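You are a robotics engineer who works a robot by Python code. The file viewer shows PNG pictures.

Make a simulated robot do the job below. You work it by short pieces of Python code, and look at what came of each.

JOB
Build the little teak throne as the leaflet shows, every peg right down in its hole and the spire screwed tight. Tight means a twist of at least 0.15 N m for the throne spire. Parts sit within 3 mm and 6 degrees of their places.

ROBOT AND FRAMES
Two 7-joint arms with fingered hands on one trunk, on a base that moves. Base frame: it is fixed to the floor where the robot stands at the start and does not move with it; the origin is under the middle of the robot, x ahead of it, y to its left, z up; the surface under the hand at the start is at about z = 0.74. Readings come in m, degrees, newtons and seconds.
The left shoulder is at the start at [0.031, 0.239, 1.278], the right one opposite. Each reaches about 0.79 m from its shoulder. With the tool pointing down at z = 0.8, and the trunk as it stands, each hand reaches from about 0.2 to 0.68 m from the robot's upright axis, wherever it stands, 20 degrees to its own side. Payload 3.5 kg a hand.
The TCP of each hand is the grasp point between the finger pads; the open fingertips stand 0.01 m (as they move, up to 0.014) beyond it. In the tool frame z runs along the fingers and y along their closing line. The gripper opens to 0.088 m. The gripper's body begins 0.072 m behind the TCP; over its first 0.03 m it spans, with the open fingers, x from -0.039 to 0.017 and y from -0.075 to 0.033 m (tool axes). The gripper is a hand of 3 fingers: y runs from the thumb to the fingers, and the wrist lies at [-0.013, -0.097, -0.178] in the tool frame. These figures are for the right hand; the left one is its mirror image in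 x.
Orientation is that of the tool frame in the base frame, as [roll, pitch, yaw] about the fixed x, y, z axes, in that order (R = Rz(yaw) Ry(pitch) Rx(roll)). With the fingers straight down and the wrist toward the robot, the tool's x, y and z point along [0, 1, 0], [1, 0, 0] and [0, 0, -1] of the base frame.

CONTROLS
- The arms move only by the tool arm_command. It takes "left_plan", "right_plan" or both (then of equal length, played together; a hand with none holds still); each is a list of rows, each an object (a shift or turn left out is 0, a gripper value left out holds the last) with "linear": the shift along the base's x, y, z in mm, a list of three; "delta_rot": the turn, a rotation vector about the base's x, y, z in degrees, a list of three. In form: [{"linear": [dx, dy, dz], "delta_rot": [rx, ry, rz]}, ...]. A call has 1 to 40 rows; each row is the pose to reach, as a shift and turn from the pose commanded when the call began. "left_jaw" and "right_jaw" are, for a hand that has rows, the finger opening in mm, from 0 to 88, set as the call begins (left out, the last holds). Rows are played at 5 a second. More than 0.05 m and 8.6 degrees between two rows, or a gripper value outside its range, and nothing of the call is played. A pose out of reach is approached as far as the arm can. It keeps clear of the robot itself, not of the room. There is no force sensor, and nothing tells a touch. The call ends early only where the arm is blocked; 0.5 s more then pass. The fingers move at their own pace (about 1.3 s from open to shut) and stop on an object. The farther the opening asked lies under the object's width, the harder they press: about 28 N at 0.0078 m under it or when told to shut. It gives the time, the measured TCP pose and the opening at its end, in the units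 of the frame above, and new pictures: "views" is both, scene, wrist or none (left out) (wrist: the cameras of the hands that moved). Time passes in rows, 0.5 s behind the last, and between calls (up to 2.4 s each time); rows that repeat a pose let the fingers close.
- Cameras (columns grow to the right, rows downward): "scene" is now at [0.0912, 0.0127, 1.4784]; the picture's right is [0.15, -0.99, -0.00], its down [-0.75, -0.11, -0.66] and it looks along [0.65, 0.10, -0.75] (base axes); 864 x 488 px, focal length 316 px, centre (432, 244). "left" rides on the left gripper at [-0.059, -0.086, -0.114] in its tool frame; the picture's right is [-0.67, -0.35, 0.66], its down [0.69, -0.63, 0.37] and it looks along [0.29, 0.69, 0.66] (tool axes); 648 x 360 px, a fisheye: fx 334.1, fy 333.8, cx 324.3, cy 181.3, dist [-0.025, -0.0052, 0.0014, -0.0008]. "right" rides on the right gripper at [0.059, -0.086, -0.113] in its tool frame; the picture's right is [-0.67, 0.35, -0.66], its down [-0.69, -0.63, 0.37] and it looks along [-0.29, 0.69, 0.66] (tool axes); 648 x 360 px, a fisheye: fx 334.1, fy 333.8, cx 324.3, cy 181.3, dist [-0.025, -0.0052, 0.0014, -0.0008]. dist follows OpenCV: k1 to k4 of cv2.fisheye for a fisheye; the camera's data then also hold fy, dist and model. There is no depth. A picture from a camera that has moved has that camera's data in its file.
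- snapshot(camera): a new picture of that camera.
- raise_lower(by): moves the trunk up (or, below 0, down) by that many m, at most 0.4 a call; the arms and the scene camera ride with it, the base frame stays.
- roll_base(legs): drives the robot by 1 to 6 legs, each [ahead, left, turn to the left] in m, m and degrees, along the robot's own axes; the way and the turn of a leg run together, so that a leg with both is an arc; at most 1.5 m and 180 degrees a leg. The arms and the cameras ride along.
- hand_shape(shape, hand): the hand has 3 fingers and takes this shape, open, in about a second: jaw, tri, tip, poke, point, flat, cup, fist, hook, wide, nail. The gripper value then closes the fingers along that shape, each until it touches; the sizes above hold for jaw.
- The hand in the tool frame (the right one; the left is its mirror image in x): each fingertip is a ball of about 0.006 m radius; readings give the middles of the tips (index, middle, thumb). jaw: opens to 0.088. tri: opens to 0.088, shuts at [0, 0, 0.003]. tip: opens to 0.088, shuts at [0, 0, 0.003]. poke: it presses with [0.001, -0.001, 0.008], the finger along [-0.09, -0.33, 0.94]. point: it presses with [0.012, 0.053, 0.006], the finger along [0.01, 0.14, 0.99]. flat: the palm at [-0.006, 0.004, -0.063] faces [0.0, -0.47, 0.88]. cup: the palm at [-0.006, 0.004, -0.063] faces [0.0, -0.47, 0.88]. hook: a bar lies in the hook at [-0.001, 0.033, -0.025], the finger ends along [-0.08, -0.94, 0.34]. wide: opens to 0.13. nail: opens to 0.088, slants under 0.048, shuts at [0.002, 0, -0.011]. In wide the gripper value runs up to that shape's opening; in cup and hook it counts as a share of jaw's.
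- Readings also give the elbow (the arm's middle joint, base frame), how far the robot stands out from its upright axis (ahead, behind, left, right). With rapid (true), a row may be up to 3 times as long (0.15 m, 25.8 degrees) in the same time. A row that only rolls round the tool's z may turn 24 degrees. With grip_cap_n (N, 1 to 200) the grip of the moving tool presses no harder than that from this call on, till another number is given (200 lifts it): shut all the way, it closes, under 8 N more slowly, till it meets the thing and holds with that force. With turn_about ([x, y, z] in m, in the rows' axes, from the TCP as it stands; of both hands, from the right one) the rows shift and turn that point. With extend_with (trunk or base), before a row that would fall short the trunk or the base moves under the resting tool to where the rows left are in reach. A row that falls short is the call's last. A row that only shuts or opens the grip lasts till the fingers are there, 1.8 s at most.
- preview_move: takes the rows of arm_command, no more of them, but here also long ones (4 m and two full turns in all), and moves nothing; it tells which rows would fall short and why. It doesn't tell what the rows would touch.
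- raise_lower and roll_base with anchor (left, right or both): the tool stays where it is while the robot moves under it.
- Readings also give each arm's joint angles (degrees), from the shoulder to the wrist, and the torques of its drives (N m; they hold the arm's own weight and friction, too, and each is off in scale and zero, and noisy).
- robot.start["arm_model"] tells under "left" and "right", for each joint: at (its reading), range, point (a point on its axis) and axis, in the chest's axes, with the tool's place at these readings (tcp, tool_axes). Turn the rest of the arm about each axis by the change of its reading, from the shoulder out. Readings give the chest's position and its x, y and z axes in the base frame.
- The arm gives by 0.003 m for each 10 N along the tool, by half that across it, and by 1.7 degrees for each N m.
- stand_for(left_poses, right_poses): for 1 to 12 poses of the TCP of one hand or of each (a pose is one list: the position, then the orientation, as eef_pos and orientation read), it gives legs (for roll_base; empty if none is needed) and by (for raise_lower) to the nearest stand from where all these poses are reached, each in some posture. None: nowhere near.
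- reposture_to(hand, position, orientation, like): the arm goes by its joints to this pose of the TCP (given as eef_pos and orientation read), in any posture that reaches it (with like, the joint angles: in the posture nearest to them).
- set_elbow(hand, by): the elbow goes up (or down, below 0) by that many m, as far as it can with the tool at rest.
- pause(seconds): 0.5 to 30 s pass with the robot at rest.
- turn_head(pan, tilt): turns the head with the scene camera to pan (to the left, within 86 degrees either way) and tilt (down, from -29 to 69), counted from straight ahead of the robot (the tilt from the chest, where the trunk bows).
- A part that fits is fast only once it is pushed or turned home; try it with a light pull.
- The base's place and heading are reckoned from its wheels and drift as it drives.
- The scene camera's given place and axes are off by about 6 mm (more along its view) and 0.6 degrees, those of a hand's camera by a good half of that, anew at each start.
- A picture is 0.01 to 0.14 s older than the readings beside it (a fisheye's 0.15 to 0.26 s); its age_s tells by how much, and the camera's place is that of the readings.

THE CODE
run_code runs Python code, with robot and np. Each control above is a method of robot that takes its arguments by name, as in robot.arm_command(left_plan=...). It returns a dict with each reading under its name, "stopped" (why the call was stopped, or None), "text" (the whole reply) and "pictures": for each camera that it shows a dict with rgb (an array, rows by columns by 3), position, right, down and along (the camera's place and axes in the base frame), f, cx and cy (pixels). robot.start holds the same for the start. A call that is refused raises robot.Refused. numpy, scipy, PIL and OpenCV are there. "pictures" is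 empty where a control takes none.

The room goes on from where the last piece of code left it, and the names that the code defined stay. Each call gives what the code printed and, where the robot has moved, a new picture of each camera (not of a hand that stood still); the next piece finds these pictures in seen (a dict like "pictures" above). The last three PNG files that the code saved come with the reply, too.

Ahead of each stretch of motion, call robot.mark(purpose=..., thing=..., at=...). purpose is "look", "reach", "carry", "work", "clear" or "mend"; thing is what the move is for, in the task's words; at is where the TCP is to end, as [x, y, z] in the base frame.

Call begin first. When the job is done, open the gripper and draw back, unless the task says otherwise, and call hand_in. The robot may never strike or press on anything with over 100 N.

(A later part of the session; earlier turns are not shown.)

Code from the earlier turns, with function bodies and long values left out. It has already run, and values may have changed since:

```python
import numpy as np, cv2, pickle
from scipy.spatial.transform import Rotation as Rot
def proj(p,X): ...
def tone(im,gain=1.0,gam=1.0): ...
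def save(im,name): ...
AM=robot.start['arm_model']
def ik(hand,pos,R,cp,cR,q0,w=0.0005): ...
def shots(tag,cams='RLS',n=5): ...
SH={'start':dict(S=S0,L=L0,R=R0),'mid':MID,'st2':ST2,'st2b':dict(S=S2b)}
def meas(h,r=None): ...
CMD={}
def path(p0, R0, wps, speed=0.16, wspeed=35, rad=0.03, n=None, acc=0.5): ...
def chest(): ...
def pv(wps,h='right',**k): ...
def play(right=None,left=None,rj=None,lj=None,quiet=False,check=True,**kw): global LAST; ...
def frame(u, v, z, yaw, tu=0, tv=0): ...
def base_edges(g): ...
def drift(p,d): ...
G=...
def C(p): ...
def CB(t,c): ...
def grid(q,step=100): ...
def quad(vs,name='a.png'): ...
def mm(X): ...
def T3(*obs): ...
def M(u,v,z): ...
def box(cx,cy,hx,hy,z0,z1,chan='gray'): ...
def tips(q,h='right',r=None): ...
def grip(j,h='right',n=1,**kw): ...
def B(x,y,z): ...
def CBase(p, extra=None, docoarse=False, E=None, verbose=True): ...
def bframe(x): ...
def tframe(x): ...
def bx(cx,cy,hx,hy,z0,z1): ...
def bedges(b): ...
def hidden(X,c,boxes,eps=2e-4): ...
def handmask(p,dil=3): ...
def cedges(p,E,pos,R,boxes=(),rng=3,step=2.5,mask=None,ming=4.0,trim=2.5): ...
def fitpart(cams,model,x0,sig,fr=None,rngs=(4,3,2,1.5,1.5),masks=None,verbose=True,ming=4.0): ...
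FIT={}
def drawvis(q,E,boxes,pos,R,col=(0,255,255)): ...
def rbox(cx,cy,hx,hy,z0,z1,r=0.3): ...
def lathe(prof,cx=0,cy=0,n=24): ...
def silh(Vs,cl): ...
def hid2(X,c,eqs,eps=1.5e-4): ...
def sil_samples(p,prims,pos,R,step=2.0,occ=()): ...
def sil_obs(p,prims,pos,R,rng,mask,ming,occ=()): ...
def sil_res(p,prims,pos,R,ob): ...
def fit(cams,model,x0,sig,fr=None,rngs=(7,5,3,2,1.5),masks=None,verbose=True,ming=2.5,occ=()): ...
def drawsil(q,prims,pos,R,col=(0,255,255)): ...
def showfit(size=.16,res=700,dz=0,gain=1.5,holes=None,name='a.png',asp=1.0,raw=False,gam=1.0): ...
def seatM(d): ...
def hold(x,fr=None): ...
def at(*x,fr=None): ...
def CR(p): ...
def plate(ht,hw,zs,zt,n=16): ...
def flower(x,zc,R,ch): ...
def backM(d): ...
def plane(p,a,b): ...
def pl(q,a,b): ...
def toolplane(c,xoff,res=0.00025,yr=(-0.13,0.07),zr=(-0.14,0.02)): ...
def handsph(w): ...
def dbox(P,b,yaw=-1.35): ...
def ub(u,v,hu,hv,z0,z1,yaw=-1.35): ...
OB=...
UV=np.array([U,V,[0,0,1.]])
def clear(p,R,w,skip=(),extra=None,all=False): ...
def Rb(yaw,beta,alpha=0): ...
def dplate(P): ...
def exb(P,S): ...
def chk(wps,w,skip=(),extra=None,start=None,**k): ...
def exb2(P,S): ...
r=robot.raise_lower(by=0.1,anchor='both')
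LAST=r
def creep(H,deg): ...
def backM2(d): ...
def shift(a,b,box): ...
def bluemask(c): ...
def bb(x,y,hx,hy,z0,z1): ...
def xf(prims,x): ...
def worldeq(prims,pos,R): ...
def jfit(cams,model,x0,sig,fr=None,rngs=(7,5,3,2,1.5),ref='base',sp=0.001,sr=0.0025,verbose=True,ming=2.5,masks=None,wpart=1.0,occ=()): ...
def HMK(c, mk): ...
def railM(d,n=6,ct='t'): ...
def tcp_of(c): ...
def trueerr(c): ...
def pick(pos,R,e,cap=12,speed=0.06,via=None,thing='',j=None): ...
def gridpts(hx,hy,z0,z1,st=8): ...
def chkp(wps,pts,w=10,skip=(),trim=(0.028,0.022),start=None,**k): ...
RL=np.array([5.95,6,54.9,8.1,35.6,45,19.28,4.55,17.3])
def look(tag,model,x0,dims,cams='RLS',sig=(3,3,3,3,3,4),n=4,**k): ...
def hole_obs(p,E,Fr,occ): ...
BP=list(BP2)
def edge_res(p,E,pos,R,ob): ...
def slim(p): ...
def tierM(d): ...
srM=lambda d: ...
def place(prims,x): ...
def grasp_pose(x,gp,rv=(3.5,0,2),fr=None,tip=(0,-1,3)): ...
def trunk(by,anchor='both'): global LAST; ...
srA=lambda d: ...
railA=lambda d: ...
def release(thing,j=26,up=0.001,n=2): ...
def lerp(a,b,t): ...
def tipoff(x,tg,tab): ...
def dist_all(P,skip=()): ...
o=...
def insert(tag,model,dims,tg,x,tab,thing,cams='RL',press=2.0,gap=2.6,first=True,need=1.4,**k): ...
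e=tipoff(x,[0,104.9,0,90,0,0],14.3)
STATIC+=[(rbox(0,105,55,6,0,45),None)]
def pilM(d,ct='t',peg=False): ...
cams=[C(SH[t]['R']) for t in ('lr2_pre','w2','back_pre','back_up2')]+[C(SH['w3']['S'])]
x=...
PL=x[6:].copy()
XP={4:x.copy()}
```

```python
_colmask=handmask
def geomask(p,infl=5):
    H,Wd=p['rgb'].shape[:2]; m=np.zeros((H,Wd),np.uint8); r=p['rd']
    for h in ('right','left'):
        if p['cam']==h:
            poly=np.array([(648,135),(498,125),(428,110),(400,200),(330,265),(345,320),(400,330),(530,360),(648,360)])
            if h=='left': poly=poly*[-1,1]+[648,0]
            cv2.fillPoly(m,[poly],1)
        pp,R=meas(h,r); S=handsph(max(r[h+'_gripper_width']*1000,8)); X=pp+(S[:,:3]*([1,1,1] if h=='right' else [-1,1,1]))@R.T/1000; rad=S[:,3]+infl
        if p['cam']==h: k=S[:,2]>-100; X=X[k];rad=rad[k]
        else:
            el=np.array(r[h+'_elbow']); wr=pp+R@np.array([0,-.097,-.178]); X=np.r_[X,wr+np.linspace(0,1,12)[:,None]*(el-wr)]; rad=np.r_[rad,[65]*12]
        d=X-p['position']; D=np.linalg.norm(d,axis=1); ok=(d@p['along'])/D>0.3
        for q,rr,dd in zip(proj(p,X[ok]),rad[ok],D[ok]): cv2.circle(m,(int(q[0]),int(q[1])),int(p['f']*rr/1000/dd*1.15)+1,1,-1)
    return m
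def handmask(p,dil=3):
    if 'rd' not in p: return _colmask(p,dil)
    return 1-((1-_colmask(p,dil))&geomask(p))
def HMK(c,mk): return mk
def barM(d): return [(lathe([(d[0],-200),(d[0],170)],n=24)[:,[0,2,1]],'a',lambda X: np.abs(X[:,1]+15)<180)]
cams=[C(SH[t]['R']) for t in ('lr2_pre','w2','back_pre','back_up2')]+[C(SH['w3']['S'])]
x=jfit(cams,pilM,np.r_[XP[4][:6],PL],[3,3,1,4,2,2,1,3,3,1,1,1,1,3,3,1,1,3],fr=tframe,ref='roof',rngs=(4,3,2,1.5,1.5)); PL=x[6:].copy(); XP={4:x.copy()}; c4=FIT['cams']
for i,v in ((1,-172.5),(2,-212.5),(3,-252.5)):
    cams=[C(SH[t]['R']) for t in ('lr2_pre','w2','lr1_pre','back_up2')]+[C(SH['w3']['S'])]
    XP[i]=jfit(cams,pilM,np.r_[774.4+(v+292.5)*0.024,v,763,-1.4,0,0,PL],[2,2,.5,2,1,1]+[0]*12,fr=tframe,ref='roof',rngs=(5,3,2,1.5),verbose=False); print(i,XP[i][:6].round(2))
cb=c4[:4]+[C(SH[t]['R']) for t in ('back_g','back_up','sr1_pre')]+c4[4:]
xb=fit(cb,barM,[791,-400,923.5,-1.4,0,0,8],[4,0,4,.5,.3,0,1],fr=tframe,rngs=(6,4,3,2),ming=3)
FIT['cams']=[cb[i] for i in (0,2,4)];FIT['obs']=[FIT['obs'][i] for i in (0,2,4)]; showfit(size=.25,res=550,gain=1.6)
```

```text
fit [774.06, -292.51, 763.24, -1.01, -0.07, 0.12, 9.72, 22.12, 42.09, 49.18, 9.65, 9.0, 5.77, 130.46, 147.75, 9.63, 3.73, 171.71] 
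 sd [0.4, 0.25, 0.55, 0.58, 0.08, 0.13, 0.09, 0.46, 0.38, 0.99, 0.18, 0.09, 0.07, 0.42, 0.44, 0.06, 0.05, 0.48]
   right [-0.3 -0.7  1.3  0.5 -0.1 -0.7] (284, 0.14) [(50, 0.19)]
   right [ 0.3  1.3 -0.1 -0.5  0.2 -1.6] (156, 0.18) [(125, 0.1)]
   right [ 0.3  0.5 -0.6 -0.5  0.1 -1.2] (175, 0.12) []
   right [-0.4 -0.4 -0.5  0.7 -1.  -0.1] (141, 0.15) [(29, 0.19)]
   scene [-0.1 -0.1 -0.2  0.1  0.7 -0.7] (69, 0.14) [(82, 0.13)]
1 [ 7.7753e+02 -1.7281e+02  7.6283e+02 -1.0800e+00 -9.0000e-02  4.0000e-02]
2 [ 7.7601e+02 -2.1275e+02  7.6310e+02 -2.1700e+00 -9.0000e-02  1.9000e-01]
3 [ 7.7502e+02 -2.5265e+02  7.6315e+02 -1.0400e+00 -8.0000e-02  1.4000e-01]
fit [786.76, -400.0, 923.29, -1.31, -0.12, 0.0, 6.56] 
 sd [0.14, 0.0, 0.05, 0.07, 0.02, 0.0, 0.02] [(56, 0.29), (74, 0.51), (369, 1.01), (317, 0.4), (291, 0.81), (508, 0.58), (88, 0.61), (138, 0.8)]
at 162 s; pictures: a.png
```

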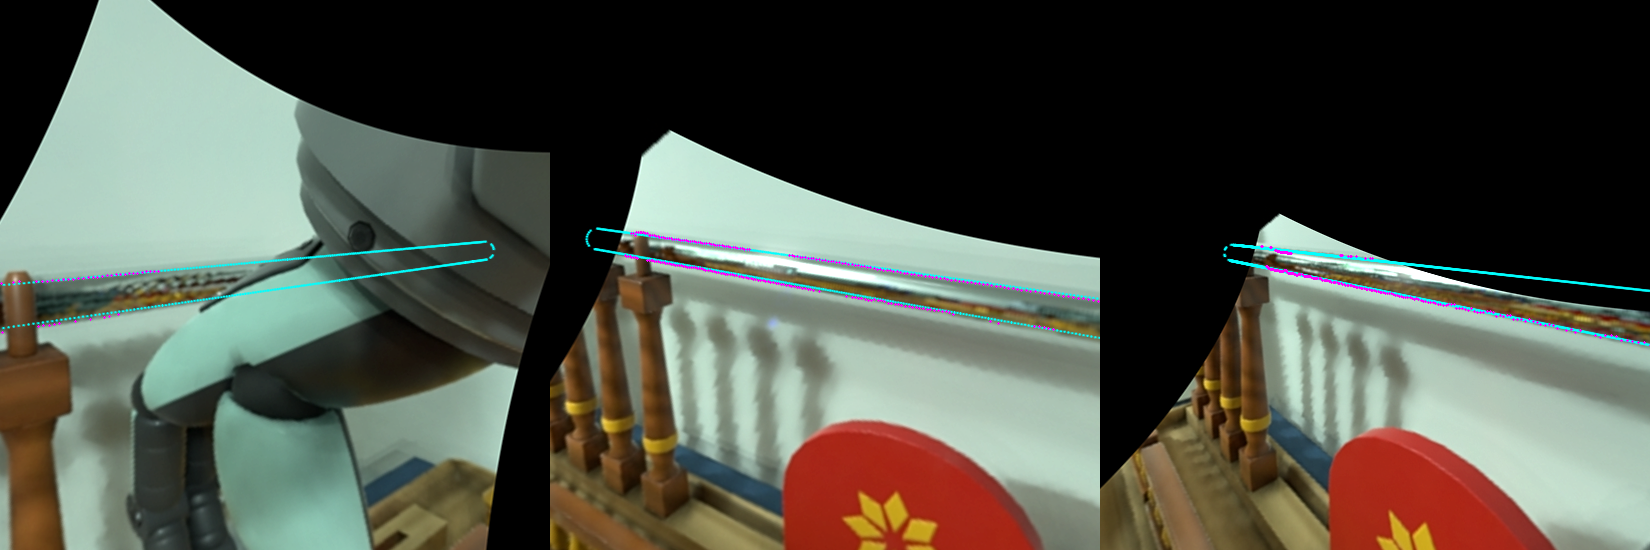

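```python
def dist_all(P,skip=()):
    D={k:dbox(P,b) for k,b in OB.items() if k not in skip and k!='back'}
    D['bar']=np.where(P[:,1]>-600,np.hypot(P[:,0]-(786.8+(P[:,1]+400)*0.0229),P[:,2]-923.3)-7.3,np.linalg.norm(P-[782.3,-598,923.3],axis=1)-7.3)
    nl=np.array([-0.254,0,0.154]); nl/=np.linalg.norm(nl); dl=(P-[625,0,743])@nl
    D['leaflet']=np.hypot(np.maximum(dl,0),np.maximum(np.maximum(-88-P[:,1],P[:,1]-345),0))+np.minimum(dl,0)*((P[:,1]>-88)&(P[:,1]<345))
    pb,Rb_=frame(*BP); Q=(P@UV-pb*1000)@Rb_; z=Q[:,2]; e=np.where(z>54,(np.hypot(Q[:,1]/60,(z-54)/51)-1)*54,np.abs(Q[:,1])-60); xx=np.abs(Q[:,0]-75)-5
    if 'back' not in skip: D['back']=np.hypot(np.maximum(e,0),np.maximum(xx,0))+np.minimum(np.maximum(e,xx),0)
    if 'lefthand' not in skip:
        S=handsph(LAST['left_gripper_width']*1000)[::2]; p,R=CMD['left']; Q=(p*1000+(S[:,:3]*[-1,1,1])@R.T)@UV.T; D['lefthand']=(np.linalg.norm(P[:,None]-Q[None],axis=2)-S[:,3]).min(1)
    return D
for k in list(OB):
    if k.startswith(('pil','peg')): del OB[k]
for i in XP: OB['pil%d'%i]=ub(XP[i][0],XP[i][1],9.8,9.8,760,911); OB['peg%d'%i]=ub(XP[i][0],XP[i][1],4,4,900,936)
OB['stud']=ub(534,-269,8,8,760,821)
def armclear(p,R,skip=(),q0=None):
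    q,ep,er,pts=ik('right',p,R,*chest(),np.array(q0 if q0 is not None else [30,30,0,90,60,-80,50.]),w=0.001)
    P=np.r_[pts[5]+np.linspace(0,1,8)[:,None]*(pts[3]-pts[5]),pts[3]+np.linspace(0,1,5)[:,None]*(pts[1]-pts[3])]*1000@UV.T
    D={k:(d-50).min() for k,d in dist_all(P,skip).items()}; k=min(D,key=D.get); lo,hi=np.array(AM['right']['range']).T
    return round(ep*1000,1),int(min((q-lo).min(),(hi-q).min())),int(q[3]),int(D[k]),k
GZ=100;BE=85
print('picks')
for i,sk in ((4,()),(3,(4,)),(2,(4,3)),(1,(4,3,2))):
    skip=[n+str(j) for j in sk+(i,) for n in('pil','peg')]
    for psi in (-15,-30,-45,-60):
        R=Rb(psi,BE); p=M(XP[i][0],XP[i][1],763+GZ)-R[:,2]*0.003; c=clear(p,R,26,skip); print(i,psi,round(c[0]),c[1],armclear(p,R,skip))
print('places')
for n,xy in (('BL',(75,105)),('BR',(75,-105)),('FL',(-75,105)),('FR',(-75,-105))):
    for psi in (-60,-45,-30,-15,30,45,60):
        R=Rb(psi+4,BE); p=B(*xy,GZ)-R[:,2]*0.003; c=clear(p,R,26); print(n,psi,round(c[0]),c[1],armclear(p,R))
```

```text
picks
4 -15 14 spire (np.float64(5.8), 9, 11, 21, 'spire')
4 -30 17 pil3 (np.float64(0.0), 44, 46, 34, 'crest2')
4 -45 12 pil3 (np.float64(0.0), 58, 60, 44, 'stud')
4 -60 7 stud (np.float64(0.0), 32, 67, 2, 'stud')
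3 -15 17 crest2 (np.float64(0.2), 10, 12, 18, 'crest2')
3 -30 17 pil2 (np.float64(0.0), 49, 51, 33, 'crest2')
3 -45 12 pil2 (np.float64(0.0), 52, 63, 16, 'stud')
3 -60 2 stud (np.float64(0.0), 26, 68, 1, 'stud')
2 -15 17 crest2 (np.float64(0.0), 27, 29, 16, 'crest2')
2 -30 17 pil1 (np.float64(0.0), 52, 54, 33, 'crest2')
2 -45 8 stud (np.float64(0.0), 43, 64, 1, 'stud')
2 -60 8 pil1 (np.float64(0.0), 21, 67, 17, 'stud')
1 -15 16 crest2 (np.float64(0.0), 33, 35, 16, 'crest2')
1 -30 25 crest1 (np.float64(0.0), 53, 55, 17, 'stud')
1 -45 16 stud (np.float64(0.0), 36, 63, 6, 'stud')
1 -60 29 crest1 (np.float64(0.0), 18, 65, 46, 'roof')
places
BL -60 4 back (np.float64(16.1), 2, 77, 51, 'railFL')
BL -45 -2 back (np.float64(4.1), 2, 77, 27, 'railFL')
BL -30 -9 back (np.float64(0.0), 2, 81, 16, 'railFR')
BL -15 -15 back (np.float64(0.0), 6, 82, 6, 'railFR')
BL 30 -23 back (np.float64(0.0), 21, 51, 0, 'back')
BL 45 9 back (np.float64(3.1), 9, 11, 20, 'back')
BL 60 -16 leaflet (np.float64(26.2), 8, 10, 32, 'leaflet')
BR -60 21 railR (np.float64(0.0), 2, 103, 29, 'railFR')
BR -45 35 railR (np.float64(0.0), 2, 107, 53, 'railR')
BR -30 41 back (np.float64(0.0), 12, 107, 74, 'roof')
BR -15 45 back (np.float64(0.0), 21, 102, 62, 'roof')
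BR 30 23 stud (np.float64(0.0), 37, 68, 15, 'stud')
BR 45 32 back (np.float64(0.0), 32, 47, 33, 'stud')
BR 60 29 back (np.float64(6.4), 8, 10, 36, 'crest1')
FL -60 37 railFL (np.float64(20.5), 2, 94, 161, 'railFL')
FL -45 36 railFL (np.float64(7.5), 2, 95, 140, 'table')
FL -30 27 railFL (np.float64(0.0), 2, 98, 113, 'table')
FL -15 25 railFL (np.float64(0.0), 2, 102, 92, 'railFR')
FL 30 7 railR (np.float64(0.0), 16, 90, 7, 'railR')
FL 45 7 railR (np.float64(0.0), 18, 79, 7, 'railR')
FL 60 -9 back (np.float64(0.0), 20, 62, -8, 'back')
FR -60 40 railR (np.float64(7.5), 2, 120, 141, 'table')
FR -45 39 railR (np.float64(1.2), 2, 122, 121, 'table')
FR -30 38 railR (np.float64(0.0), 16, 123, 106, 'table')
FR -15 38 railR (np.float64(0.0), 20, 123, 94, 'table')
FR 30 37 railR (np.float64(0.0), 33, 103, 62, 'roof')
FR 45 28 stud (np.float64(0.0), 31, 93, 28, 'stud')
FR 60 25 railR (np.float64(0.0), 18, 81, 27, 'stud')
at 162 s; pictures: none, as the robot has not moved
```

```python
import glob,os
print(os.getcwd())
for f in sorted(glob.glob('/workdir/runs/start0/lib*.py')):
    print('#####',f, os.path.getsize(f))
import inspect
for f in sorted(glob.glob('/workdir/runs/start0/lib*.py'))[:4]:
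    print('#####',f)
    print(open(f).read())
```

```text
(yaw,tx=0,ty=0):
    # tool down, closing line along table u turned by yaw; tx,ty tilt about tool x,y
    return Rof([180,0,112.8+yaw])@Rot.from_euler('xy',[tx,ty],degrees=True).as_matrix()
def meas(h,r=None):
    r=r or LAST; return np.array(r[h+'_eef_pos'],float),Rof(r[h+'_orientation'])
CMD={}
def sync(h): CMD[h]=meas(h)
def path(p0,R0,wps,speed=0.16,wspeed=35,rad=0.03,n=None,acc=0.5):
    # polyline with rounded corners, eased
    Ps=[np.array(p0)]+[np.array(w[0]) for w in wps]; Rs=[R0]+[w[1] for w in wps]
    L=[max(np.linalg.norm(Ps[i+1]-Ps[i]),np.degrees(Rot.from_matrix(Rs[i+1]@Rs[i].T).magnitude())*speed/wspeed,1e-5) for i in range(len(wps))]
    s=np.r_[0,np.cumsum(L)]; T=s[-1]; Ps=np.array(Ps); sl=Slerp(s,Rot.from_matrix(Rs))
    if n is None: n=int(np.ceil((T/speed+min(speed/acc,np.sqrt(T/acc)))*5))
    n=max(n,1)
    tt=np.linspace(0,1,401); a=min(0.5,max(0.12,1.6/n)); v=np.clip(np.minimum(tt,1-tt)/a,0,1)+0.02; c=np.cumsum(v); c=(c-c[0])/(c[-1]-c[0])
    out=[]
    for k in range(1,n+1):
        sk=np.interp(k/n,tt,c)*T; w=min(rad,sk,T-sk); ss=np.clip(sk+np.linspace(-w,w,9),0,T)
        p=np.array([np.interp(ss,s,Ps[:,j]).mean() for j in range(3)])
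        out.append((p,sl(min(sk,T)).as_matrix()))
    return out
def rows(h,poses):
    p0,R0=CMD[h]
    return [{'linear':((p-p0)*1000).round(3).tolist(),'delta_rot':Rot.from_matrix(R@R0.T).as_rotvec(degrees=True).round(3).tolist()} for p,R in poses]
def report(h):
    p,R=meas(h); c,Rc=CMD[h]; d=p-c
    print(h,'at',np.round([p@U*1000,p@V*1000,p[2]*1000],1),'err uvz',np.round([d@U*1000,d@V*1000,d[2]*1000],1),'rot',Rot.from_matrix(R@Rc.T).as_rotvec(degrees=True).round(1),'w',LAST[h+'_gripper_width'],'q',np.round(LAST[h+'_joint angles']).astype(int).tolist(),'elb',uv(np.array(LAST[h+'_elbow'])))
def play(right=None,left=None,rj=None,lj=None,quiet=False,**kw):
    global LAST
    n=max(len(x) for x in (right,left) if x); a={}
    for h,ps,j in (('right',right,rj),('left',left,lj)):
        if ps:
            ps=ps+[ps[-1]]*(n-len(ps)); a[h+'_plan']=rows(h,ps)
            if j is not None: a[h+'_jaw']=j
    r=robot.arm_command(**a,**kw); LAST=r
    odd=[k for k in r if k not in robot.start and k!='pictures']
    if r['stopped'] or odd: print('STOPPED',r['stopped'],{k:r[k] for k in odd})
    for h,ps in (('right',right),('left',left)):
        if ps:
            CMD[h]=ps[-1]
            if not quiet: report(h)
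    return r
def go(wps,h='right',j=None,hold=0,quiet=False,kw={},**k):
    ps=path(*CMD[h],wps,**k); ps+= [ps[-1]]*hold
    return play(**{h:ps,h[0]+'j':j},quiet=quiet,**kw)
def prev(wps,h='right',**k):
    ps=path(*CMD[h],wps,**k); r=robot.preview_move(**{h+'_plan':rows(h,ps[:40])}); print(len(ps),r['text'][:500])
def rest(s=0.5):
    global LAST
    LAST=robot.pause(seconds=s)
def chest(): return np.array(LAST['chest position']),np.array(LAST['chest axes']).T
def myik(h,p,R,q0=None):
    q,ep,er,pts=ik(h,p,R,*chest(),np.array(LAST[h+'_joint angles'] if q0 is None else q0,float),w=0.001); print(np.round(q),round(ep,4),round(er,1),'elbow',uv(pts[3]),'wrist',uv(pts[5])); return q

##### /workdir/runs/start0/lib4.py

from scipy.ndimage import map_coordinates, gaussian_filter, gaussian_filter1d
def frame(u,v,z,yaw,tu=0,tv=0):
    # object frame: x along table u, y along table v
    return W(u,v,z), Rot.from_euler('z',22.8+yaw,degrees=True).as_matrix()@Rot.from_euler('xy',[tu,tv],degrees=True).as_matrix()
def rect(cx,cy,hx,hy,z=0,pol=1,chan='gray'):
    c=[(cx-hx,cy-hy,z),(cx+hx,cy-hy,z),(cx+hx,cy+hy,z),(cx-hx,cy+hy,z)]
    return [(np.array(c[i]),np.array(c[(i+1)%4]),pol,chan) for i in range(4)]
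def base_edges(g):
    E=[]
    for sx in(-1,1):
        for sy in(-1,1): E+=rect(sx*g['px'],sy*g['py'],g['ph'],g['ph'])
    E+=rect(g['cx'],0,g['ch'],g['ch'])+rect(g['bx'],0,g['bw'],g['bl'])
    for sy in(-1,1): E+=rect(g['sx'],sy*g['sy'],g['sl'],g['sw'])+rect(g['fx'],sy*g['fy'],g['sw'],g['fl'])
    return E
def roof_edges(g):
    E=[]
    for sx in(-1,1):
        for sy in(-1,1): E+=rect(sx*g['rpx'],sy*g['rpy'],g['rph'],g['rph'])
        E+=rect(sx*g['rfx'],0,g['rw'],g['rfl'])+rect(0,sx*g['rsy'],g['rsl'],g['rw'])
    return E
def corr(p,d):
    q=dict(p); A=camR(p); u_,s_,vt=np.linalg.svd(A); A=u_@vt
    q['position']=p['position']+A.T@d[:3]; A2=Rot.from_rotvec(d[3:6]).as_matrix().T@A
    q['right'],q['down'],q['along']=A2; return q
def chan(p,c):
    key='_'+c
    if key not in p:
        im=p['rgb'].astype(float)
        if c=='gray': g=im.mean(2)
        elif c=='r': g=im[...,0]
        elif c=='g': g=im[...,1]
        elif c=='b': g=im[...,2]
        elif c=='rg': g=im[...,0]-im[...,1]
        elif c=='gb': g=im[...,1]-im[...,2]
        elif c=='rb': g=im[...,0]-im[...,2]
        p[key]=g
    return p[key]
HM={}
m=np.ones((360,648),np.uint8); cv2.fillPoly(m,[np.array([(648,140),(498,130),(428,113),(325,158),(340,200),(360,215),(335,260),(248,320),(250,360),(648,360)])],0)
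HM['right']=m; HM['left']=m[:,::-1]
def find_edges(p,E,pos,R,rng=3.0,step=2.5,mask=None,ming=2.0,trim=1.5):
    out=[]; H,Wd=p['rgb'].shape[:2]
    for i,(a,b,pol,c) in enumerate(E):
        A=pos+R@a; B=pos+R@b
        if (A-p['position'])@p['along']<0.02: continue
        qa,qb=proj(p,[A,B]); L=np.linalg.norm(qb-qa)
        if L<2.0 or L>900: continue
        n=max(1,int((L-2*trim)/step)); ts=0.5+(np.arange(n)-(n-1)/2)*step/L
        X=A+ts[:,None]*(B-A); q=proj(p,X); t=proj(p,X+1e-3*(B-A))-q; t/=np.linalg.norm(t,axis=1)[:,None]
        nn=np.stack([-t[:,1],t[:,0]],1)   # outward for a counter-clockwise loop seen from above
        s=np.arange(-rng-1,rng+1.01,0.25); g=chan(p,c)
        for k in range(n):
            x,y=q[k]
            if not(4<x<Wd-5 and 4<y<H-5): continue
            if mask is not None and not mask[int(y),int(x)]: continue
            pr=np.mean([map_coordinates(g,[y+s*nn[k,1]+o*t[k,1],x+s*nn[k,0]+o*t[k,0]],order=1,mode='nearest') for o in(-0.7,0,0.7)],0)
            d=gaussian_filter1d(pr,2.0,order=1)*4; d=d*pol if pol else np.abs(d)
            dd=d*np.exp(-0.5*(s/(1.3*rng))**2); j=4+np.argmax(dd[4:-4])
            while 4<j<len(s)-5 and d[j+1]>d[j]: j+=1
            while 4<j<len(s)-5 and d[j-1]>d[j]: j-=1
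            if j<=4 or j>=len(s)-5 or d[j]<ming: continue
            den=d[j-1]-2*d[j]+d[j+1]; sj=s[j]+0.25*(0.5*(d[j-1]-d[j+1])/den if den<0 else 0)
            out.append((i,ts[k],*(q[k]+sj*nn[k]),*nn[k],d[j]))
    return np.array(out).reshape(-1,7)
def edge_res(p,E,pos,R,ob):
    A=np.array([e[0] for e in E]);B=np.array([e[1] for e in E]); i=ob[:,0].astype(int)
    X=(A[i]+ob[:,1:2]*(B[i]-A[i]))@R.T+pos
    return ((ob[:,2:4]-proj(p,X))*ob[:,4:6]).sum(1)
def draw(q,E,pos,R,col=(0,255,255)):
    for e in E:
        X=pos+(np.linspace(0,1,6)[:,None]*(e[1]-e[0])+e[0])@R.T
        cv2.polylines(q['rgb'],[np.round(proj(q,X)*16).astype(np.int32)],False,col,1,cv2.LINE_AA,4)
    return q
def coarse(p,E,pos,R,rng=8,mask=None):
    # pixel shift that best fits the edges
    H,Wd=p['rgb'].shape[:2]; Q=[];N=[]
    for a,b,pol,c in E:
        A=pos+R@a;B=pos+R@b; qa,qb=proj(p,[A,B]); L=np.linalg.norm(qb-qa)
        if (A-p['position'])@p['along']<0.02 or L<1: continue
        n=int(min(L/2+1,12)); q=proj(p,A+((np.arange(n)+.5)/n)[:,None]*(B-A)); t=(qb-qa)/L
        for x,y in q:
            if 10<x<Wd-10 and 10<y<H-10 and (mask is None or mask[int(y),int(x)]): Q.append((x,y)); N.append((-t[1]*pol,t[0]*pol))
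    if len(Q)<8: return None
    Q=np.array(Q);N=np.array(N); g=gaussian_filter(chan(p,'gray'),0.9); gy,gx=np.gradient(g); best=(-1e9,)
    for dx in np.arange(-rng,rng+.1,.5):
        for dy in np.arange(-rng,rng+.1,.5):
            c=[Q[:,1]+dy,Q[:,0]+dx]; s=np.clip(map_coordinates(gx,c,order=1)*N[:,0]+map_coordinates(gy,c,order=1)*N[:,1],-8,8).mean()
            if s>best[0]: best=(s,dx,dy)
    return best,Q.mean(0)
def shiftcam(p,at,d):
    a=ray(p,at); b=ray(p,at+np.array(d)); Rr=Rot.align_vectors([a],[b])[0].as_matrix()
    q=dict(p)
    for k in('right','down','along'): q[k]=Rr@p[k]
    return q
at 162 s; pictures: none, as the robot has not moved
```

```python
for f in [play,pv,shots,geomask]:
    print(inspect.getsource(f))
print({k:(np.round(v[0],1).tolist(),np.round(v[1],1).tolist()) for k,v in OB.items()})
print(AM['right']['range'])
r=robot.snapshot(camera='scene'); print(r['right_gripper_width'],r['time'])
o=shots('c2_0','RLS',3)
save(tone(cv2.resize(o['S']['rgb'],None,fx=1.8,fy=1.8,interpolation=cv2.INTER_CUBIC),1.3),'a.png')
save(np.hstack([tone(o['L']['rgb'],1.4),tone(o['R']['rgb'],1.4)]),'b.png')
```

```text
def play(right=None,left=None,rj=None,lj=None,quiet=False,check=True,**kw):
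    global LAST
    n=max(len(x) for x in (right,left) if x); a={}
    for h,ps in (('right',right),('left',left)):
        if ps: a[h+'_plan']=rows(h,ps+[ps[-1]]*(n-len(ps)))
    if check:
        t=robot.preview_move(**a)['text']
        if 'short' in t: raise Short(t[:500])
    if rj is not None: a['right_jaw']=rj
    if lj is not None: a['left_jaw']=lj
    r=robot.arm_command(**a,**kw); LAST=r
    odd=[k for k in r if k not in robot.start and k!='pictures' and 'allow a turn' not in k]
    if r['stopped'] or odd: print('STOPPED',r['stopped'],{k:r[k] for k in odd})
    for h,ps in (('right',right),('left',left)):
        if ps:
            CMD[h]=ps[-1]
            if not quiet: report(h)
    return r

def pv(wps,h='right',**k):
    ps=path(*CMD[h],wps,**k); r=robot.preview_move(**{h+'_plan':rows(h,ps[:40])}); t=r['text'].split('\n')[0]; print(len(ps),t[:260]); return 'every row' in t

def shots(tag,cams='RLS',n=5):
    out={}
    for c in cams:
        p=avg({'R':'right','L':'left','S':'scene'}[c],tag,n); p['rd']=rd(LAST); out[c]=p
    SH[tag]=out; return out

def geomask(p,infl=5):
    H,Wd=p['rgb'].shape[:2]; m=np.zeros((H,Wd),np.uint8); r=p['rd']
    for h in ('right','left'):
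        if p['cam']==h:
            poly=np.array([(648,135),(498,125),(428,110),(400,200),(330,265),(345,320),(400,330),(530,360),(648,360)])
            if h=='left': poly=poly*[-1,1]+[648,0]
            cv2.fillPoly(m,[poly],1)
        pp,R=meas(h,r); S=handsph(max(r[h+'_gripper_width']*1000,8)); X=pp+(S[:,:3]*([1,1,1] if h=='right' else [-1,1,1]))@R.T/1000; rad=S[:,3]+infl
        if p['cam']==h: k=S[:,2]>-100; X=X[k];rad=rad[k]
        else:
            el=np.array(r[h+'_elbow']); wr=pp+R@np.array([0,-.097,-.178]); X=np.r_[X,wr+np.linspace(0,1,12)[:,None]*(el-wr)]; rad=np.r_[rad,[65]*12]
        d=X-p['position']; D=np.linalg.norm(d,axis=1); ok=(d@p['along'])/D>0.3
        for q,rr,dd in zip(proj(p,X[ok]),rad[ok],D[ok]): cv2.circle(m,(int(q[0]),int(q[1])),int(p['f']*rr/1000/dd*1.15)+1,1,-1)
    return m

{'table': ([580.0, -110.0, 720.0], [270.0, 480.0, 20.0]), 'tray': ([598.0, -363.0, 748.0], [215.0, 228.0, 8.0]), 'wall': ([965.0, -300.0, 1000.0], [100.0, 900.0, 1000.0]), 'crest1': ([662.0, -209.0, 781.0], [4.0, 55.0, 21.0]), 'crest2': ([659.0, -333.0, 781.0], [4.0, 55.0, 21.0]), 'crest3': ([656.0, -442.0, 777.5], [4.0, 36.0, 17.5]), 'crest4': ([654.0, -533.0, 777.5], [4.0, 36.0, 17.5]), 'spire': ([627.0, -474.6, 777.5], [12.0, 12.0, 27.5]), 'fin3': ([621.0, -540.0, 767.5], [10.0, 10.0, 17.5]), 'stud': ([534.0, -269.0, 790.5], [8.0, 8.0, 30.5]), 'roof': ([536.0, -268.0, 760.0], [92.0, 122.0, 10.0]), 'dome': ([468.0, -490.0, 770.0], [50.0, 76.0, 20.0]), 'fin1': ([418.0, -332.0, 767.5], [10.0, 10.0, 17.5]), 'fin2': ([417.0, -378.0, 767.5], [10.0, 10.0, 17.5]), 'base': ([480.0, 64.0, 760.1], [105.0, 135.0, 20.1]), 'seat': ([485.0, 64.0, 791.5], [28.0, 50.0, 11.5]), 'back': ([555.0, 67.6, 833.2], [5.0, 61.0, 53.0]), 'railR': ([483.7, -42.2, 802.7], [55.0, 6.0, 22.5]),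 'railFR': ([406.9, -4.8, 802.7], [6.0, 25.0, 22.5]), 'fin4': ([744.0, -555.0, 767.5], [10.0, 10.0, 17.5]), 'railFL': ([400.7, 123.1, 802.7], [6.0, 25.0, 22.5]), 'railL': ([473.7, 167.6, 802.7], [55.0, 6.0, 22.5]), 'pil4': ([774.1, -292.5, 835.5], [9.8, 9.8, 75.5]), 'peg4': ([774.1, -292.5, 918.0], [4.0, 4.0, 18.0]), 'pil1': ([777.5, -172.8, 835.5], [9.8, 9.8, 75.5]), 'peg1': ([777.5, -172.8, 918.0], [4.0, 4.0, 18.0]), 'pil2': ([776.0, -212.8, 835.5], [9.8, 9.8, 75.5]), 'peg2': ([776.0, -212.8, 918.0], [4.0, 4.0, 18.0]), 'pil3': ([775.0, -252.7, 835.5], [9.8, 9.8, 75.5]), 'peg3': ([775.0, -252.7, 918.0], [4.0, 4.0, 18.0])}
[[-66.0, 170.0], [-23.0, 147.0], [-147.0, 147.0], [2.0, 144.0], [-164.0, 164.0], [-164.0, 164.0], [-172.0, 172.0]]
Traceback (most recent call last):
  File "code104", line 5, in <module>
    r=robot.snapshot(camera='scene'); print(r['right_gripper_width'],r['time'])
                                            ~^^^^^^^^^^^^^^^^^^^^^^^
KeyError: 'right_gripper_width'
at 162 s; pictures: none, as the robot has not moved
```

```python
o=shots('c2_0','RLS',3)
save(tone(cv2.resize(o['S']['rgb'],None,fx=1.8,fy=1.8,interpolation=cv2.INTER_CUBIC),1.3),'a.png')
save(np.hstack([tone(o['L']['rgb'],1.4),tone(o['R']['rgb'],1.4)]),'b.png')
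```

```text
at 162 s; pictures: a.png, b.png
```

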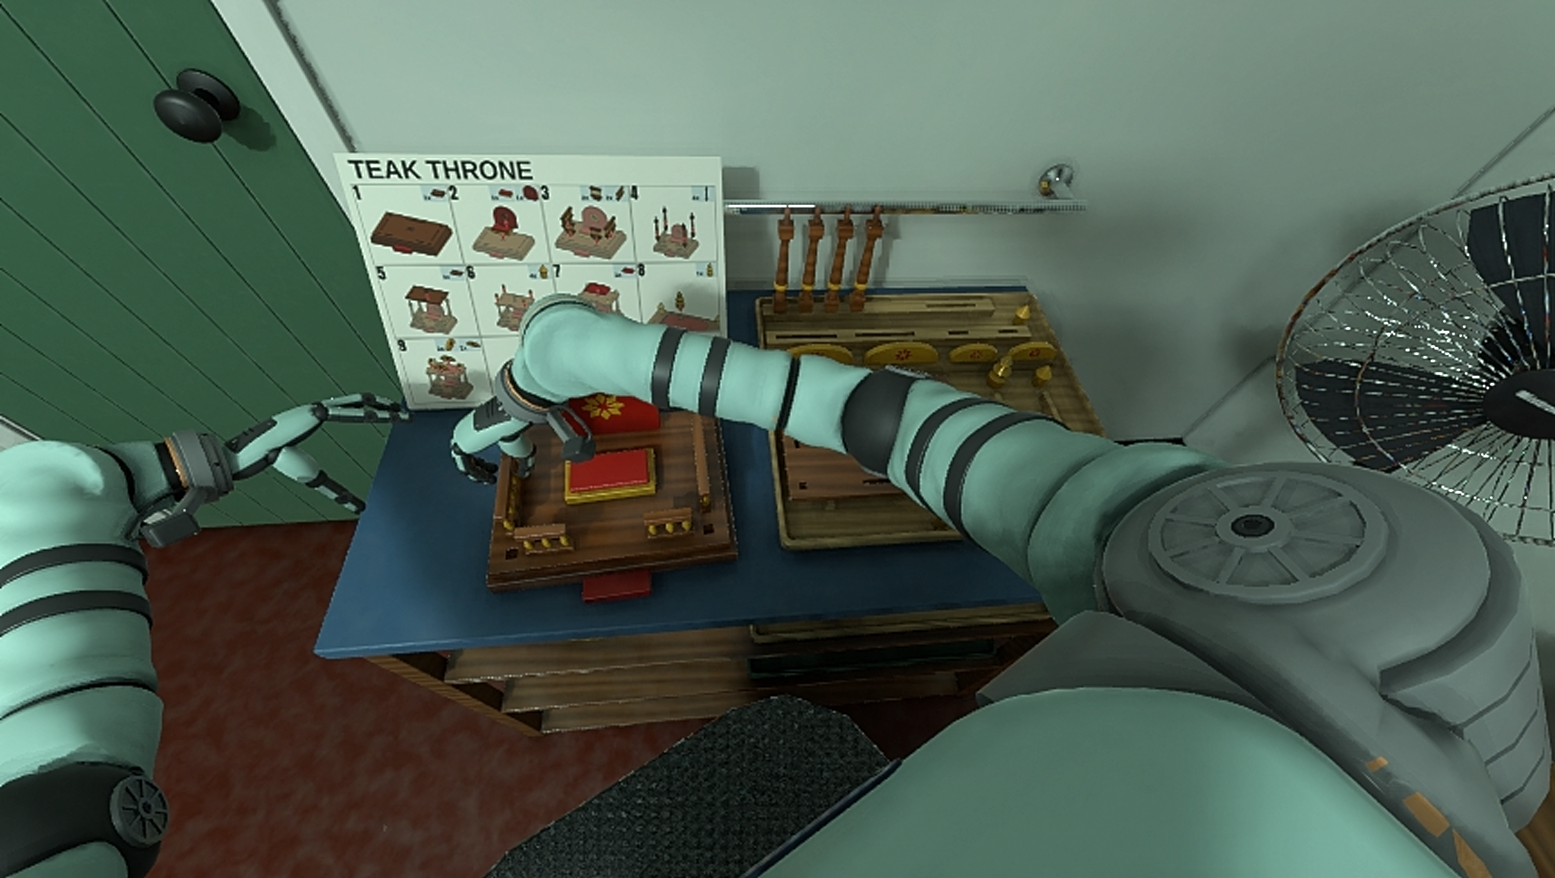

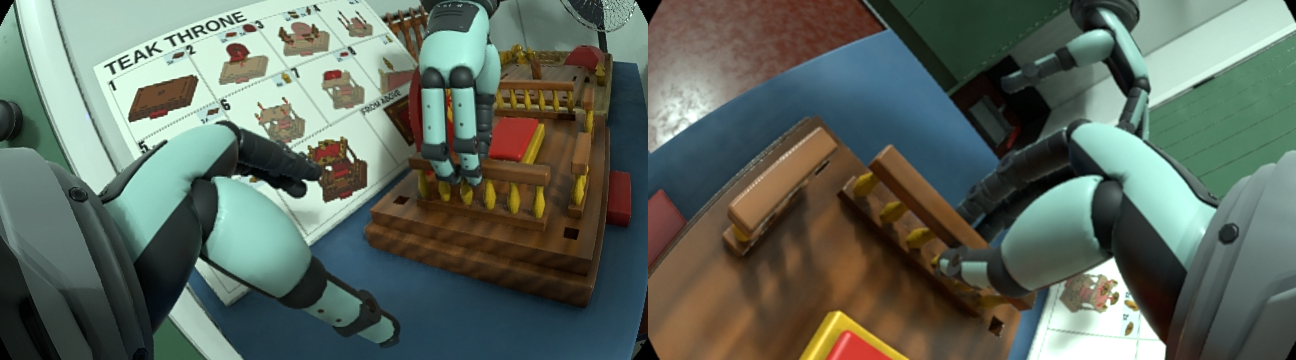

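```python
import time
t0=time.time()
q_now=np.array(LAST['right_joint angles'])
res=[]
def pilpose(c,gz,psi,beta,alpha=0,dz=0):
    # c: base-frame xyz of the pillar's foot; tips' middle on the axis
    R=Rb(psi,beta,alpha); return np.array(c)+[0,0,(gz+dz)/1000]-R@np.array([0,0,3.])/1000,R
for gz in (104,114):
  for beta in (75,85):
    for psi in (-75,-60,-45,-30,-15,0,15,30,45,60):
        p,R=pilpose(B(75,104.9,0),gz,psi+4,beta)
        c=clear(p,R,24); a=armclear(p,R)
        print(gz,beta,psi,(round(c[0],1),c[1]),a)
print(time.time()-t0)
```

```text
104 75 -75 (np.float64(17.7), 'back') (np.float64(23.6), 2, 74, 80, 'railFL')
104 75 -60 (np.float64(10.6), 'back') (np.float64(6.4), 2, 74, 62, 'railFL')
104 75 -45 (np.float64(7.0), 'back') (np.float64(0.0), 2, 80, 49, 'railFL')
104 75 -30 (np.float64(2.3), 'back') (np.float64(0.0), 2, 87, 49, 'railFR')
104 75 -15 (np.float64(-14.8), 'back') (np.float64(0.0), 2, 88, 41, 'railFR')
104 75 0 (np.float64(-15.3), 'back') (np.float64(0.0), 17, 85, 38, 'railR')
104 75 15 (np.float64(-14.4), 'back') (np.float64(0.0), 24, 76, 28, 'back')
104 75 30 (np.float64(-6.0), 'back') (np.float64(0.0), 25, 60, 21, 'back')
104 75 45 (np.float64(19.2), 'back') (np.float64(0.0), 26, 33, 35, 'back')
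104 75 60 (np.float64(4.9), 'leaflet') (np.float64(17.5), 8, 10, 37, 'leaflet')
104 85 -75 (np.float64(14.7), 'back') (np.float64(30.9), 2, 76, 71, 'railFL')
104 85 -60 (np.float64(6.9), 'back') (np.float64(15.6), 2, 77, 54, 'railFL')
104 85 -45 (np.float64(1.0), 'back') (np.float64(3.5), 2, 78, 29, 'railFL')
104 85 -30 (np.float64(-7.7), 'back') (np.float64(0.0), 2, 82, 20, 'railFR')
104 85 -15 (np.float64(-15.1), 'back') (np.float64(0.0), 6, 83, 10, 'railFR')
104 85 0 (np.float64(-16.4), 'back') (np.float64(0.0), 16, 79, 11, 'railR')
104 85 15 (np.float64(-18.2), 'back') (np.float64(0.0), 20, 69, 10, 'railR')
104 85 30 (np.float64(-19.7), 'back') (np.float64(0.0), 22, 53, 2, 'back')
104 85 45 (np.float64(11.8), 'back') (np.float64(2.1), 9, 11, 22, 'back')
104 85 60 (np.float64(-13.9), 'leaflet') (np.float64(25.3), 8, 10, 32, 'leaflet')
114 75 -75 (np.float64(24.2), 'back') (np.float64(22.5), 2, 74, 88, 'railFL')
114 75 -60 (np.float64(18.1), 'back') (np.float64(5.3), 2, 74, 69, 'railFL')
114 75 -45 (np.float64(15.3), 'back') (np.float64(0.0), 2, 82, 58, 'railFL')
114 75 -30 (np.float64(6.6), 'back') (np.float64(0.0), 2, 88, 58, 'railFR')
114 75 -15 (np.float64(-4.9), 'back') (np.float64(0.0), 2, 90, 49, 'railFR')
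114 75 0 (np.float64(-5.0), 'back') (np.float64(0.0), 17, 86, 46, 'railFR')
114 75 15 (np.float64(-4.2), 'back') (np.float64(0.0), 24, 77, 35, 'back')
114 75 30 (np.float64(2.7), 'back') (np.float64(0.0), 26, 63, 29, 'back')
114 75 45 (np.float64(25.2), 'back') (np.float64(0.0), 26, 37, 41, 'back')
114 75 60 (np.float64(10.1), 'leaflet') (np.float64(15.5), 8, 10, 38, 'leaflet')
114 85 -75 (np.float64(20.7), 'back') (np.float64(29.7), 2, 77, 78, 'railFL')
114 85 -60 (np.float64(13.9), 'back') (np.float64(14.3), 2, 78, 60, 'railFL')
114 85 -45 (np.float64(8.3), 'back') (np.float64(2.1), 2, 79, 35, 'railFL')
114 85 -30 (np.float64(0.3), 'back') (np.float64(0.0), 2, 84, 28, 'railFR')
114 85 -15 (np.float64(-15.1), 'back') (np.float64(0.0), 4, 85, 20, 'railFR')
114 85 0 (np.float64(-16.4), 'back') (np.float64(0.0), 17, 81, 19, 'railR')
114 85 15 (np.float64(-18.2), 'back') (np.float64(0.0), 20, 72, 16, 'back')
114 85 30 (np.float64(-14.4), 'back') (np.float64(0.0), 22, 55, 8, 'back')
114 85 45 (np.float64(14.4), 'back') (np.float64(0.0), 14, 16, 27, 'back')
114 85 60 (np.float64(-8.7), 'leaflet') (np.float64(23.1), 8, 10, 33, 'leaflet')
14.95885419845581
at 162 s; pictures: none, as the robot has not moved
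```

```python
def ikq(p,R,q0=None,ch=None):
    q,ep,er,pts=ik('right',p,R,*(ch or chest()),np.array(q0 if q0 is not None else [30,30,0,90,60,-80,50.]),w=0.001)
    return np.round(q).astype(int).tolist(),round(ep*1000,1),'elb',mm(pts[3]).round().tolist(),'wr',mm(pts[5]).round().tolist()
HOLES={'BL':(75,104.9),'BR':(75,-104.9),'FL':(-75,104.9),'FR':(-75,-104.9)}
for psi in (-45,-30,-15,0,15,30,37,45,52):
    for hname in HOLES:
        p,R=pilpose(B(*HOLES[hname],0),112,psi+4,82); print(psi,hname,ikq(p,R),np.round(clear(p,R,24)[0],1))
for psi in (-60,-52,-45,-38,-30):
    for k in (4,1):
        p,R=pilpose(M(*XP[k][:3]),112,psi,82); print(psi,k,ikq(p,R),clear(p,R,28,skip=['pil%d'%k,'peg%d'%k]+(['pil2','peg2','pil3','peg3','pil4','peg4'] if k==1 else []),all=True)[:2])
```

```text
-45 BL ([21, -17, -18, 79, -71, -48, 170], np.float64(0.0), 'elb', [180.0, -128.0, 899.0], 'wr', [357.0, 98.0, 903.0]) 8.7
-45 BR ([-2, -21, 7, 111, -8, -18, 83], np.float64(0.0), 'elb', [86.0, -170.0, 887.0], 'wr', [367.0, -111.0, 903.0]) 44.6
-45 FL ([-6, -21, -39, 95, -81, -54, 170], np.float64(2.8), 'elb', [61.0, -159.0, 897.0], 'wr', [210.0, 86.0, 910.0]) 49.1
-45 FR ([-22, 10, -33, 126, -65, -48, 170], np.float64(0.0), 'elb', [39.0, -344.0, 898.0], 'wr', [217.0, -119.0, 903.0]) 51.0
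-30 BL ([16, -21, -5, 85, -51, -18, 126], np.float64(0.0), 'elb', [156.0, -126.0, 898.0], 'wr', [382.0, 51.0, 903.0]) 1.8
-30 BR ([0, -14, 13, 111, 44, -30, 45], np.float64(0.0), 'elb', [110.0, -201.0, 876.0], 'wr', [392.0, -158.0, 903.0]) 48.0
-30 FL ([8, 1, -48, 102, -54, -61, 170], np.float64(0.0), 'elb', [159.0, -232.0, 869.0], 'wr', [232.0, 44.0, 903.0]) 41.9
-30 FR ([-32, -13, -10, 128, 45, -16, 35], np.float64(0.0), 'elb', [-32.0, -248.0, 921.0], 'wr', [242.0, -166.0, 903.0]) 50.4
-15 BL ([18, -20, 4, 87, 34, -23, 41], np.float64(0.0), 'elb', [168.0, -127.0, 898.0], 'wr', [419.0, 12.0, 903.0]) -15.4
-15 BR ([2, 1, 11, 107, 68, -39, 40], np.float64(0.0), 'elb', [152.0, -266.0, 868.0], 'wr', [429.0, -198.0, 903.0]) 51.7
-15 FL ([-11, -21, -23, 106, 3, -16, 65], np.float64(0.0), 'elb', [44.0, -174.0, 897.0], 'wr', [269.0, 5.0, 903.0]) 40.7
-15 FR ([-26, 0, -5, 127, 65, -27, 34], np.float64(0.0), 'elb', [13.0, -312.0, 901.0], 'wr', [279.0, -205.0, 903.0]) 50.2
0 BL ([23, -5, -2, 83, 61, -31, 36], np.float64(0.0), 'elb', [228.0, -179.0, 889.0], 'wr', [464.0, -16.0, 903.0]) -16.5
0 BR ([9, 5, 18, 99, 91, -58, 32], np.float64(0.0), 'elb', [193.0, -273.0, 872.0], 'wr', [475.0, -226.0, 903.0]) 49.3
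0 FL ([-4, -13, -18, 107, 44, -31, 42], np.float64(0.0), 'elb', [88.0, -198.0, 879.0], 'wr', [315.0, -23.0, 903.0]) 41.8
0 FR ([-19, 0, 6, 123, 89, -53, 29], np.float64(0.0), 'elb', [46.0, -302.0, 886.0], 'wr', [325.0, -233.0, 903.0]) 50.1
15 BL ([30, 1, 0, 74, 88, -47, 24], np.float64(0.0), 'elb', [275.0, -188.0, 904.0], 'wr', [516.0, -31.0, 903.0]) -18.3
15 BR ([16, 11, 20, 88, 107, -77, 30], np.float64(0.0), 'elb', [242.0, -279.0, 884.0], 'wr', [526.0, -241.0, 903.0]) 34.2
15 FL ([5, -4, -15, 103, 68, -43, 37], np.float64(0.0), 'elb', [149.0, -224.0, 870.0], 'wr', [366.0, -39.0, 903.0]) 36.1
15 FR ([-11, 6, 10, 116, 104, -69, 31], np.float64(0.0), 'elb', [98.0, -318.0, 877.0], 'wr', [376.0, -248.0, 903.0]) 50.1
30 BL ([41, 0, 13, 58, 99, -73, 18], np.float64(0.0), 'elb', [312.0, -157.0, 934.0], 'wr', [569.0, -33.0, 903.0]) -11.4
30 BR ([25, 16, 20, 73, 120, -95, 30], np.float64(0.0), 'elb', [294.0, -279.0, 907.0], 'wr', [579.0, -242.0, 903.0]) 41.9
30 FL ([13, -3, -8, 95, 88, -62, 31], np.float64(0.0), 'elb', [190.0, -210.0, 875.0], 'wr', [420.0, -40.0, 903.0]) 28.2
30 FR ([-2, 13, 10, 108, 118, -83, 33], np.float64(0.0), 'elb', [156.0, -333.0, 878.0], 'wr', [430.0, -250.0, 903.0]) 50.1
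37 BL ([47, 1, 18, 47, 102, -83, 16], np.float64(0.0), 'elb', [337.0, -145.0, 958.0], 'wr', [594.0, -29.0, 903.0]) 0.8
37 BR ([30, 18, 19, 65, 126, -104, 30], np.float64(0.0), 'elb', [320.0, -275.0, 922.0], 'wr', [604.0, -238.0, 903.0]) 40.5
37 FL ([18, -3, -6, 90, 95, -71, 31], np.float64(0.0), 'elb', [211.0, -202.0, 880.0], 'wr', [444.0, -36.0, 903.0]) 27.7
37 FR ([2, 16, 9, 103, 124, -89, 34], np.float64(0.0), 'elb', [183.0, -337.0, 881.0], 'wr', [454.0, -246.0, 903.0]) 50.1
45 BL ([59, 4, 27, 25, 102, -92, 8], np.float64(0.0), 'elb', [377.0, -131.0, 1007.0], 'wr', [621.0, -21.0, 903.0]) 16.3
45 BR ([36, 20, 19, 54, 131, -115, 30], np.float64(0.0), 'elb', [349.0, -264.0, 943.0], 'wr', [632.0, -230.0, 903.0]) 38.8
45 FL ([23, -2, -3, 83, 102, -81, 30], np.float64(0.0), 'elb', [236.0, -192.0, 889.0], 'wr', [472.0, -28.0, 903.0]) 28.2
45 FR ([6, 20, 6, 97, 131, -96, 34], np.float64(0.0), 'elb', [214.0, -339.0, 887.0], 'wr', [482.0, -237.0, 903.0]) 46.0
52 BL ([66, 11, -18, 11, 146, -90, 0], np.float64(8.8), 'elb', [400.0, -129.0, 1043.0], 'wr', [630.0, -17.0, 911.0]) 16.3
52 BR ([43, 21, 20, 41, 134, -126, 31], np.float64(0.0), 'elb', [376.0, -249.0, 968.0], 'wr', [654.0, -220.0, 903.0]) 37.5
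52 FL ([28, -1, -2, 77, 108, -89, 30], np.float64(0.0), 'elb', [258.0, -181.0, 899.0], 'wr', [494.0, -18.0, 903.0]) 26.7
52 FR ([11, 22, 4, 92, 137, -102, 35], np.float64(0.0), 'elb', [240.0, -338.0, 895.0], 'wr', [504.0, -227.0, 903.0]) 41.1
-60 4 ([30, 5, 50, 73, 35, -14, 44], np.float64(0.0), 'elb', [291.0, -228.0, 905.0], 'wr', [569.0, -299.0, 888.0]) [('pil3', np.float64(7.2)), ('stud', np.float64(25.1))]
-60 1 ([42, -9, 58, 71, 27, -6, 30], np.float64(0.0), 'elb', [292.0, -137.0, 930.0], 'wr', [572.0, -179.0, 887.0]) [('bar', np.float64(26.0)), ('crest1', np.float64(46.6))]
-52 4 ([24, 15, 37, 70, 50, -14, 45], np.float64(0.0), 'elb', [288.0, -287.0, 904.0], 'wr', [572.0, -328.0, 888.0]) [('pil3', np.float64(9.4)), ('bar', np.float64(23.2))]
-52 1 ([35, -2, 45, 71, 32, -12, 40], np.float64(0.0), 'elb', [290.0, -183.0, 913.0], 'wr', [575.0, -208.0, 887.0]) [('bar', np.float64(23.3)), ('stud', np.float64(41.1))]
-45 4 ([22, 21, 33, 66, 77, -18, 26], np.float64(0.0), 'elb', [294.0, -315.0, 912.0], 'wr', [578.0, -352.0, 888.0]) [('pil3', np.float64(11.6)), ('bar', np.float64(21.3))]
-45 1 ([30, 7, 33, 69, 43, -14, 43], np.float64(0.0), 'elb', [294.0, -232.0, 907.0], 'wr', [581.0, -232.0, 887.0]) [('bar', np.float64(21.5)), ('stud', np.float64(31.9))]
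-38 4 ([19, 51, -14, 61, 54, 12, 81], np.float64(0.0), 'elb', [320.0, -422.0, 986.0], 'wr', [586.0, -375.0, 888.0]) [('pil3', np.float64(14.0)), ('bar', np.float64(19.8))]
-38 1 ([26, 19, 20, 66, 62, -12, 40], np.float64(0.0), 'elb', [305.0, -286.0, 914.0], 'wr', [590.0, -256.0, 887.0]) [('bar', np.float64(19.9)), ('stud', np.float64(31.6))]
-30 4 ([30, 24, 48, 53, 96, -48, 9], np.float64(0.0), 'elb', [331.0, -310.0, 936.0], 'wr', [600.0, -401.0, 888.0]) [('pil3', np.float64(16.8)), ('bar', np.float64(17.4))]
-30 1 ([27, 43, -18, 61, 56, 8, 73], np.float64(0.0), 'elb', [344.0, -372.0, 972.0], 'wr', [603.0, -281.0, 888.0]) [('bar', np.float64(17.5)), ('stud', np.float64(40.2))]
at 162 s; pictures: none, as the robot has not moved
```

```python
def Rp(psi,beta=86,roll=0): return Rb(psi,beta)@Rot.from_euler('z',roll,degrees=True).as_matrix()
# which roll sign leans the pillar's top toward the thumb
R_=Rp(-48,86,5); print('tool x in table frame',(UV@R_[:,0]).round(3),'y',(UV@R_[:,1]).round(3),'z',(UV@R_[:,2]).round(3))
GZ=112
def pgrasp(k,psi,beta=86,roll=0,gz=GZ,deep=0.5):
    R=Rp(psi,beta,roll); return M(*XP[k][:3])+[0,0,gz/1000]-R@np.array([0,0.2,3.0-deep])/1000,R
pg,Rg=pgrasp(4,-48,86,4)
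pre=pg-Rg[:,2]*0.04
c,Rc=CMD['right']
for mid in [(M(520,-20,945),Rb(35,25)),(M(520,-40,950),Rb(30,35))]:
    wps=[(c+[0,0,0.055],Rc),mid,(M(640,-235,915),Rb(-25,70)),(pre-Rg[:,2]*0.03+[0,0,0.005],Rg),(pre,Rg)]
    chk(wps,28,skip=['railL']); pv(wps,speed=0.2,wspeed=38)
    q=q_now
    for p,R in path(c,Rc,wps,n=10):
        q,ep,er,pts=ik('right',p,R,*chest(),q,w=0.001); print(mm(p),np.round(q).astype(int),round(ep*1000,1),mm(pts[3]).round())
```

```text
tool x in table frame [ 0.11  -0.018  0.994] y [ 0.662 -0.744 -0.087] z [ 0.741  0.668 -0.07 ]
min clear 25.4 pil4 at [ 742.4 -320.7  878.2]
26 every row is in reach
[473.1 166.2 854.8] [ 54  25 -45  83  82 -71   0] 0.0 [ 400. -212. 1001.]
[484.  122.7 893.1] [ 50  33 -40  95  82 -74  18] 0.0 [ 406. -261. 1006.]
[500.4  57.7 916.7] [ 43  43 -33 106  80 -75  40] 0.0 [ 395. -327. 1007.]
[517.   -7.2 939.9] [ 35  53 -25 114  81 -76  61] 0.0 [ 377. -387. 1020.]
[548.8 -71.5 937.8] [ 17  53  -9 116  75 -64  65] 0.0 [ 318. -435.  996.]
[ 584.6 -135.7  928.9] [  4  46   4 113  69 -51  64] 0.0 [ 256. -448.  963.]
[ 620.4 -199.9  919.9] [ -1  37  13 108  64 -40  66] 0.0 [ 215. -432.  934.]
[ 666.9 -270.5  905. ] [  1  29  21  97  60 -28  65] 0.0 [ 207. -399.  910.]
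[ 720.5 -328.7  885.5] [  9  24  26  81  56 -12  62] 0.0 [ 236. -363.  902.]
[ 742.4 -320.7  878.2] [12 27 23 74 57 -8 60] 0.0 [ 259. -362.  910.]
min clear 25.4 pil4 at [ 742.4 -320.7  878.2]
26 every row is in reach
[473.  166.2 854.6] [ 54  25 -45  83  82 -71   0] 0.0 [ 400. -212. 1001.]
[482.7 124.  892.2] [ 50  33 -40  94  83 -72  16] 0.0 [ 405. -262. 1004.]
[497.   60.8 914.5] [ 41  43 -32 105  83 -71  35] 0.0 [ 390. -330. 1002.]
[511.4  -2.4 936.7] [ 31  52 -22 113  84 -69  53] 0.0 [ 365. -392. 1009.]
[536.5 -66.9 945.2] [ 17  55  -9 116  81 -62  64] 0.0 [ 319. -440. 1002.]
[ 577.3 -133.1  933.3] [  4  48   4 114  73 -50  63] 0.0 [ 256. -452.  967.]
[ 618.1 -199.4  921.4] [ -2  38  13 108  66 -40  66] 0.0 [ 214. -434.  935.]
[ 667.3 -271.   904.9] [  1  29  21  97  60 -28  65] 0.0 [ 207. -398.  910.]
[ 720.6 -328.7  885.5] [  9  24  26  81  56 -13  61] 0.0 [ 237. -362.  902.]
[ 742.4 -320.7  878.2] [12 27 23 74 57 -8 60] 0.0 [ 259. -362.  910.]
at 162 s; pictures: scene
```

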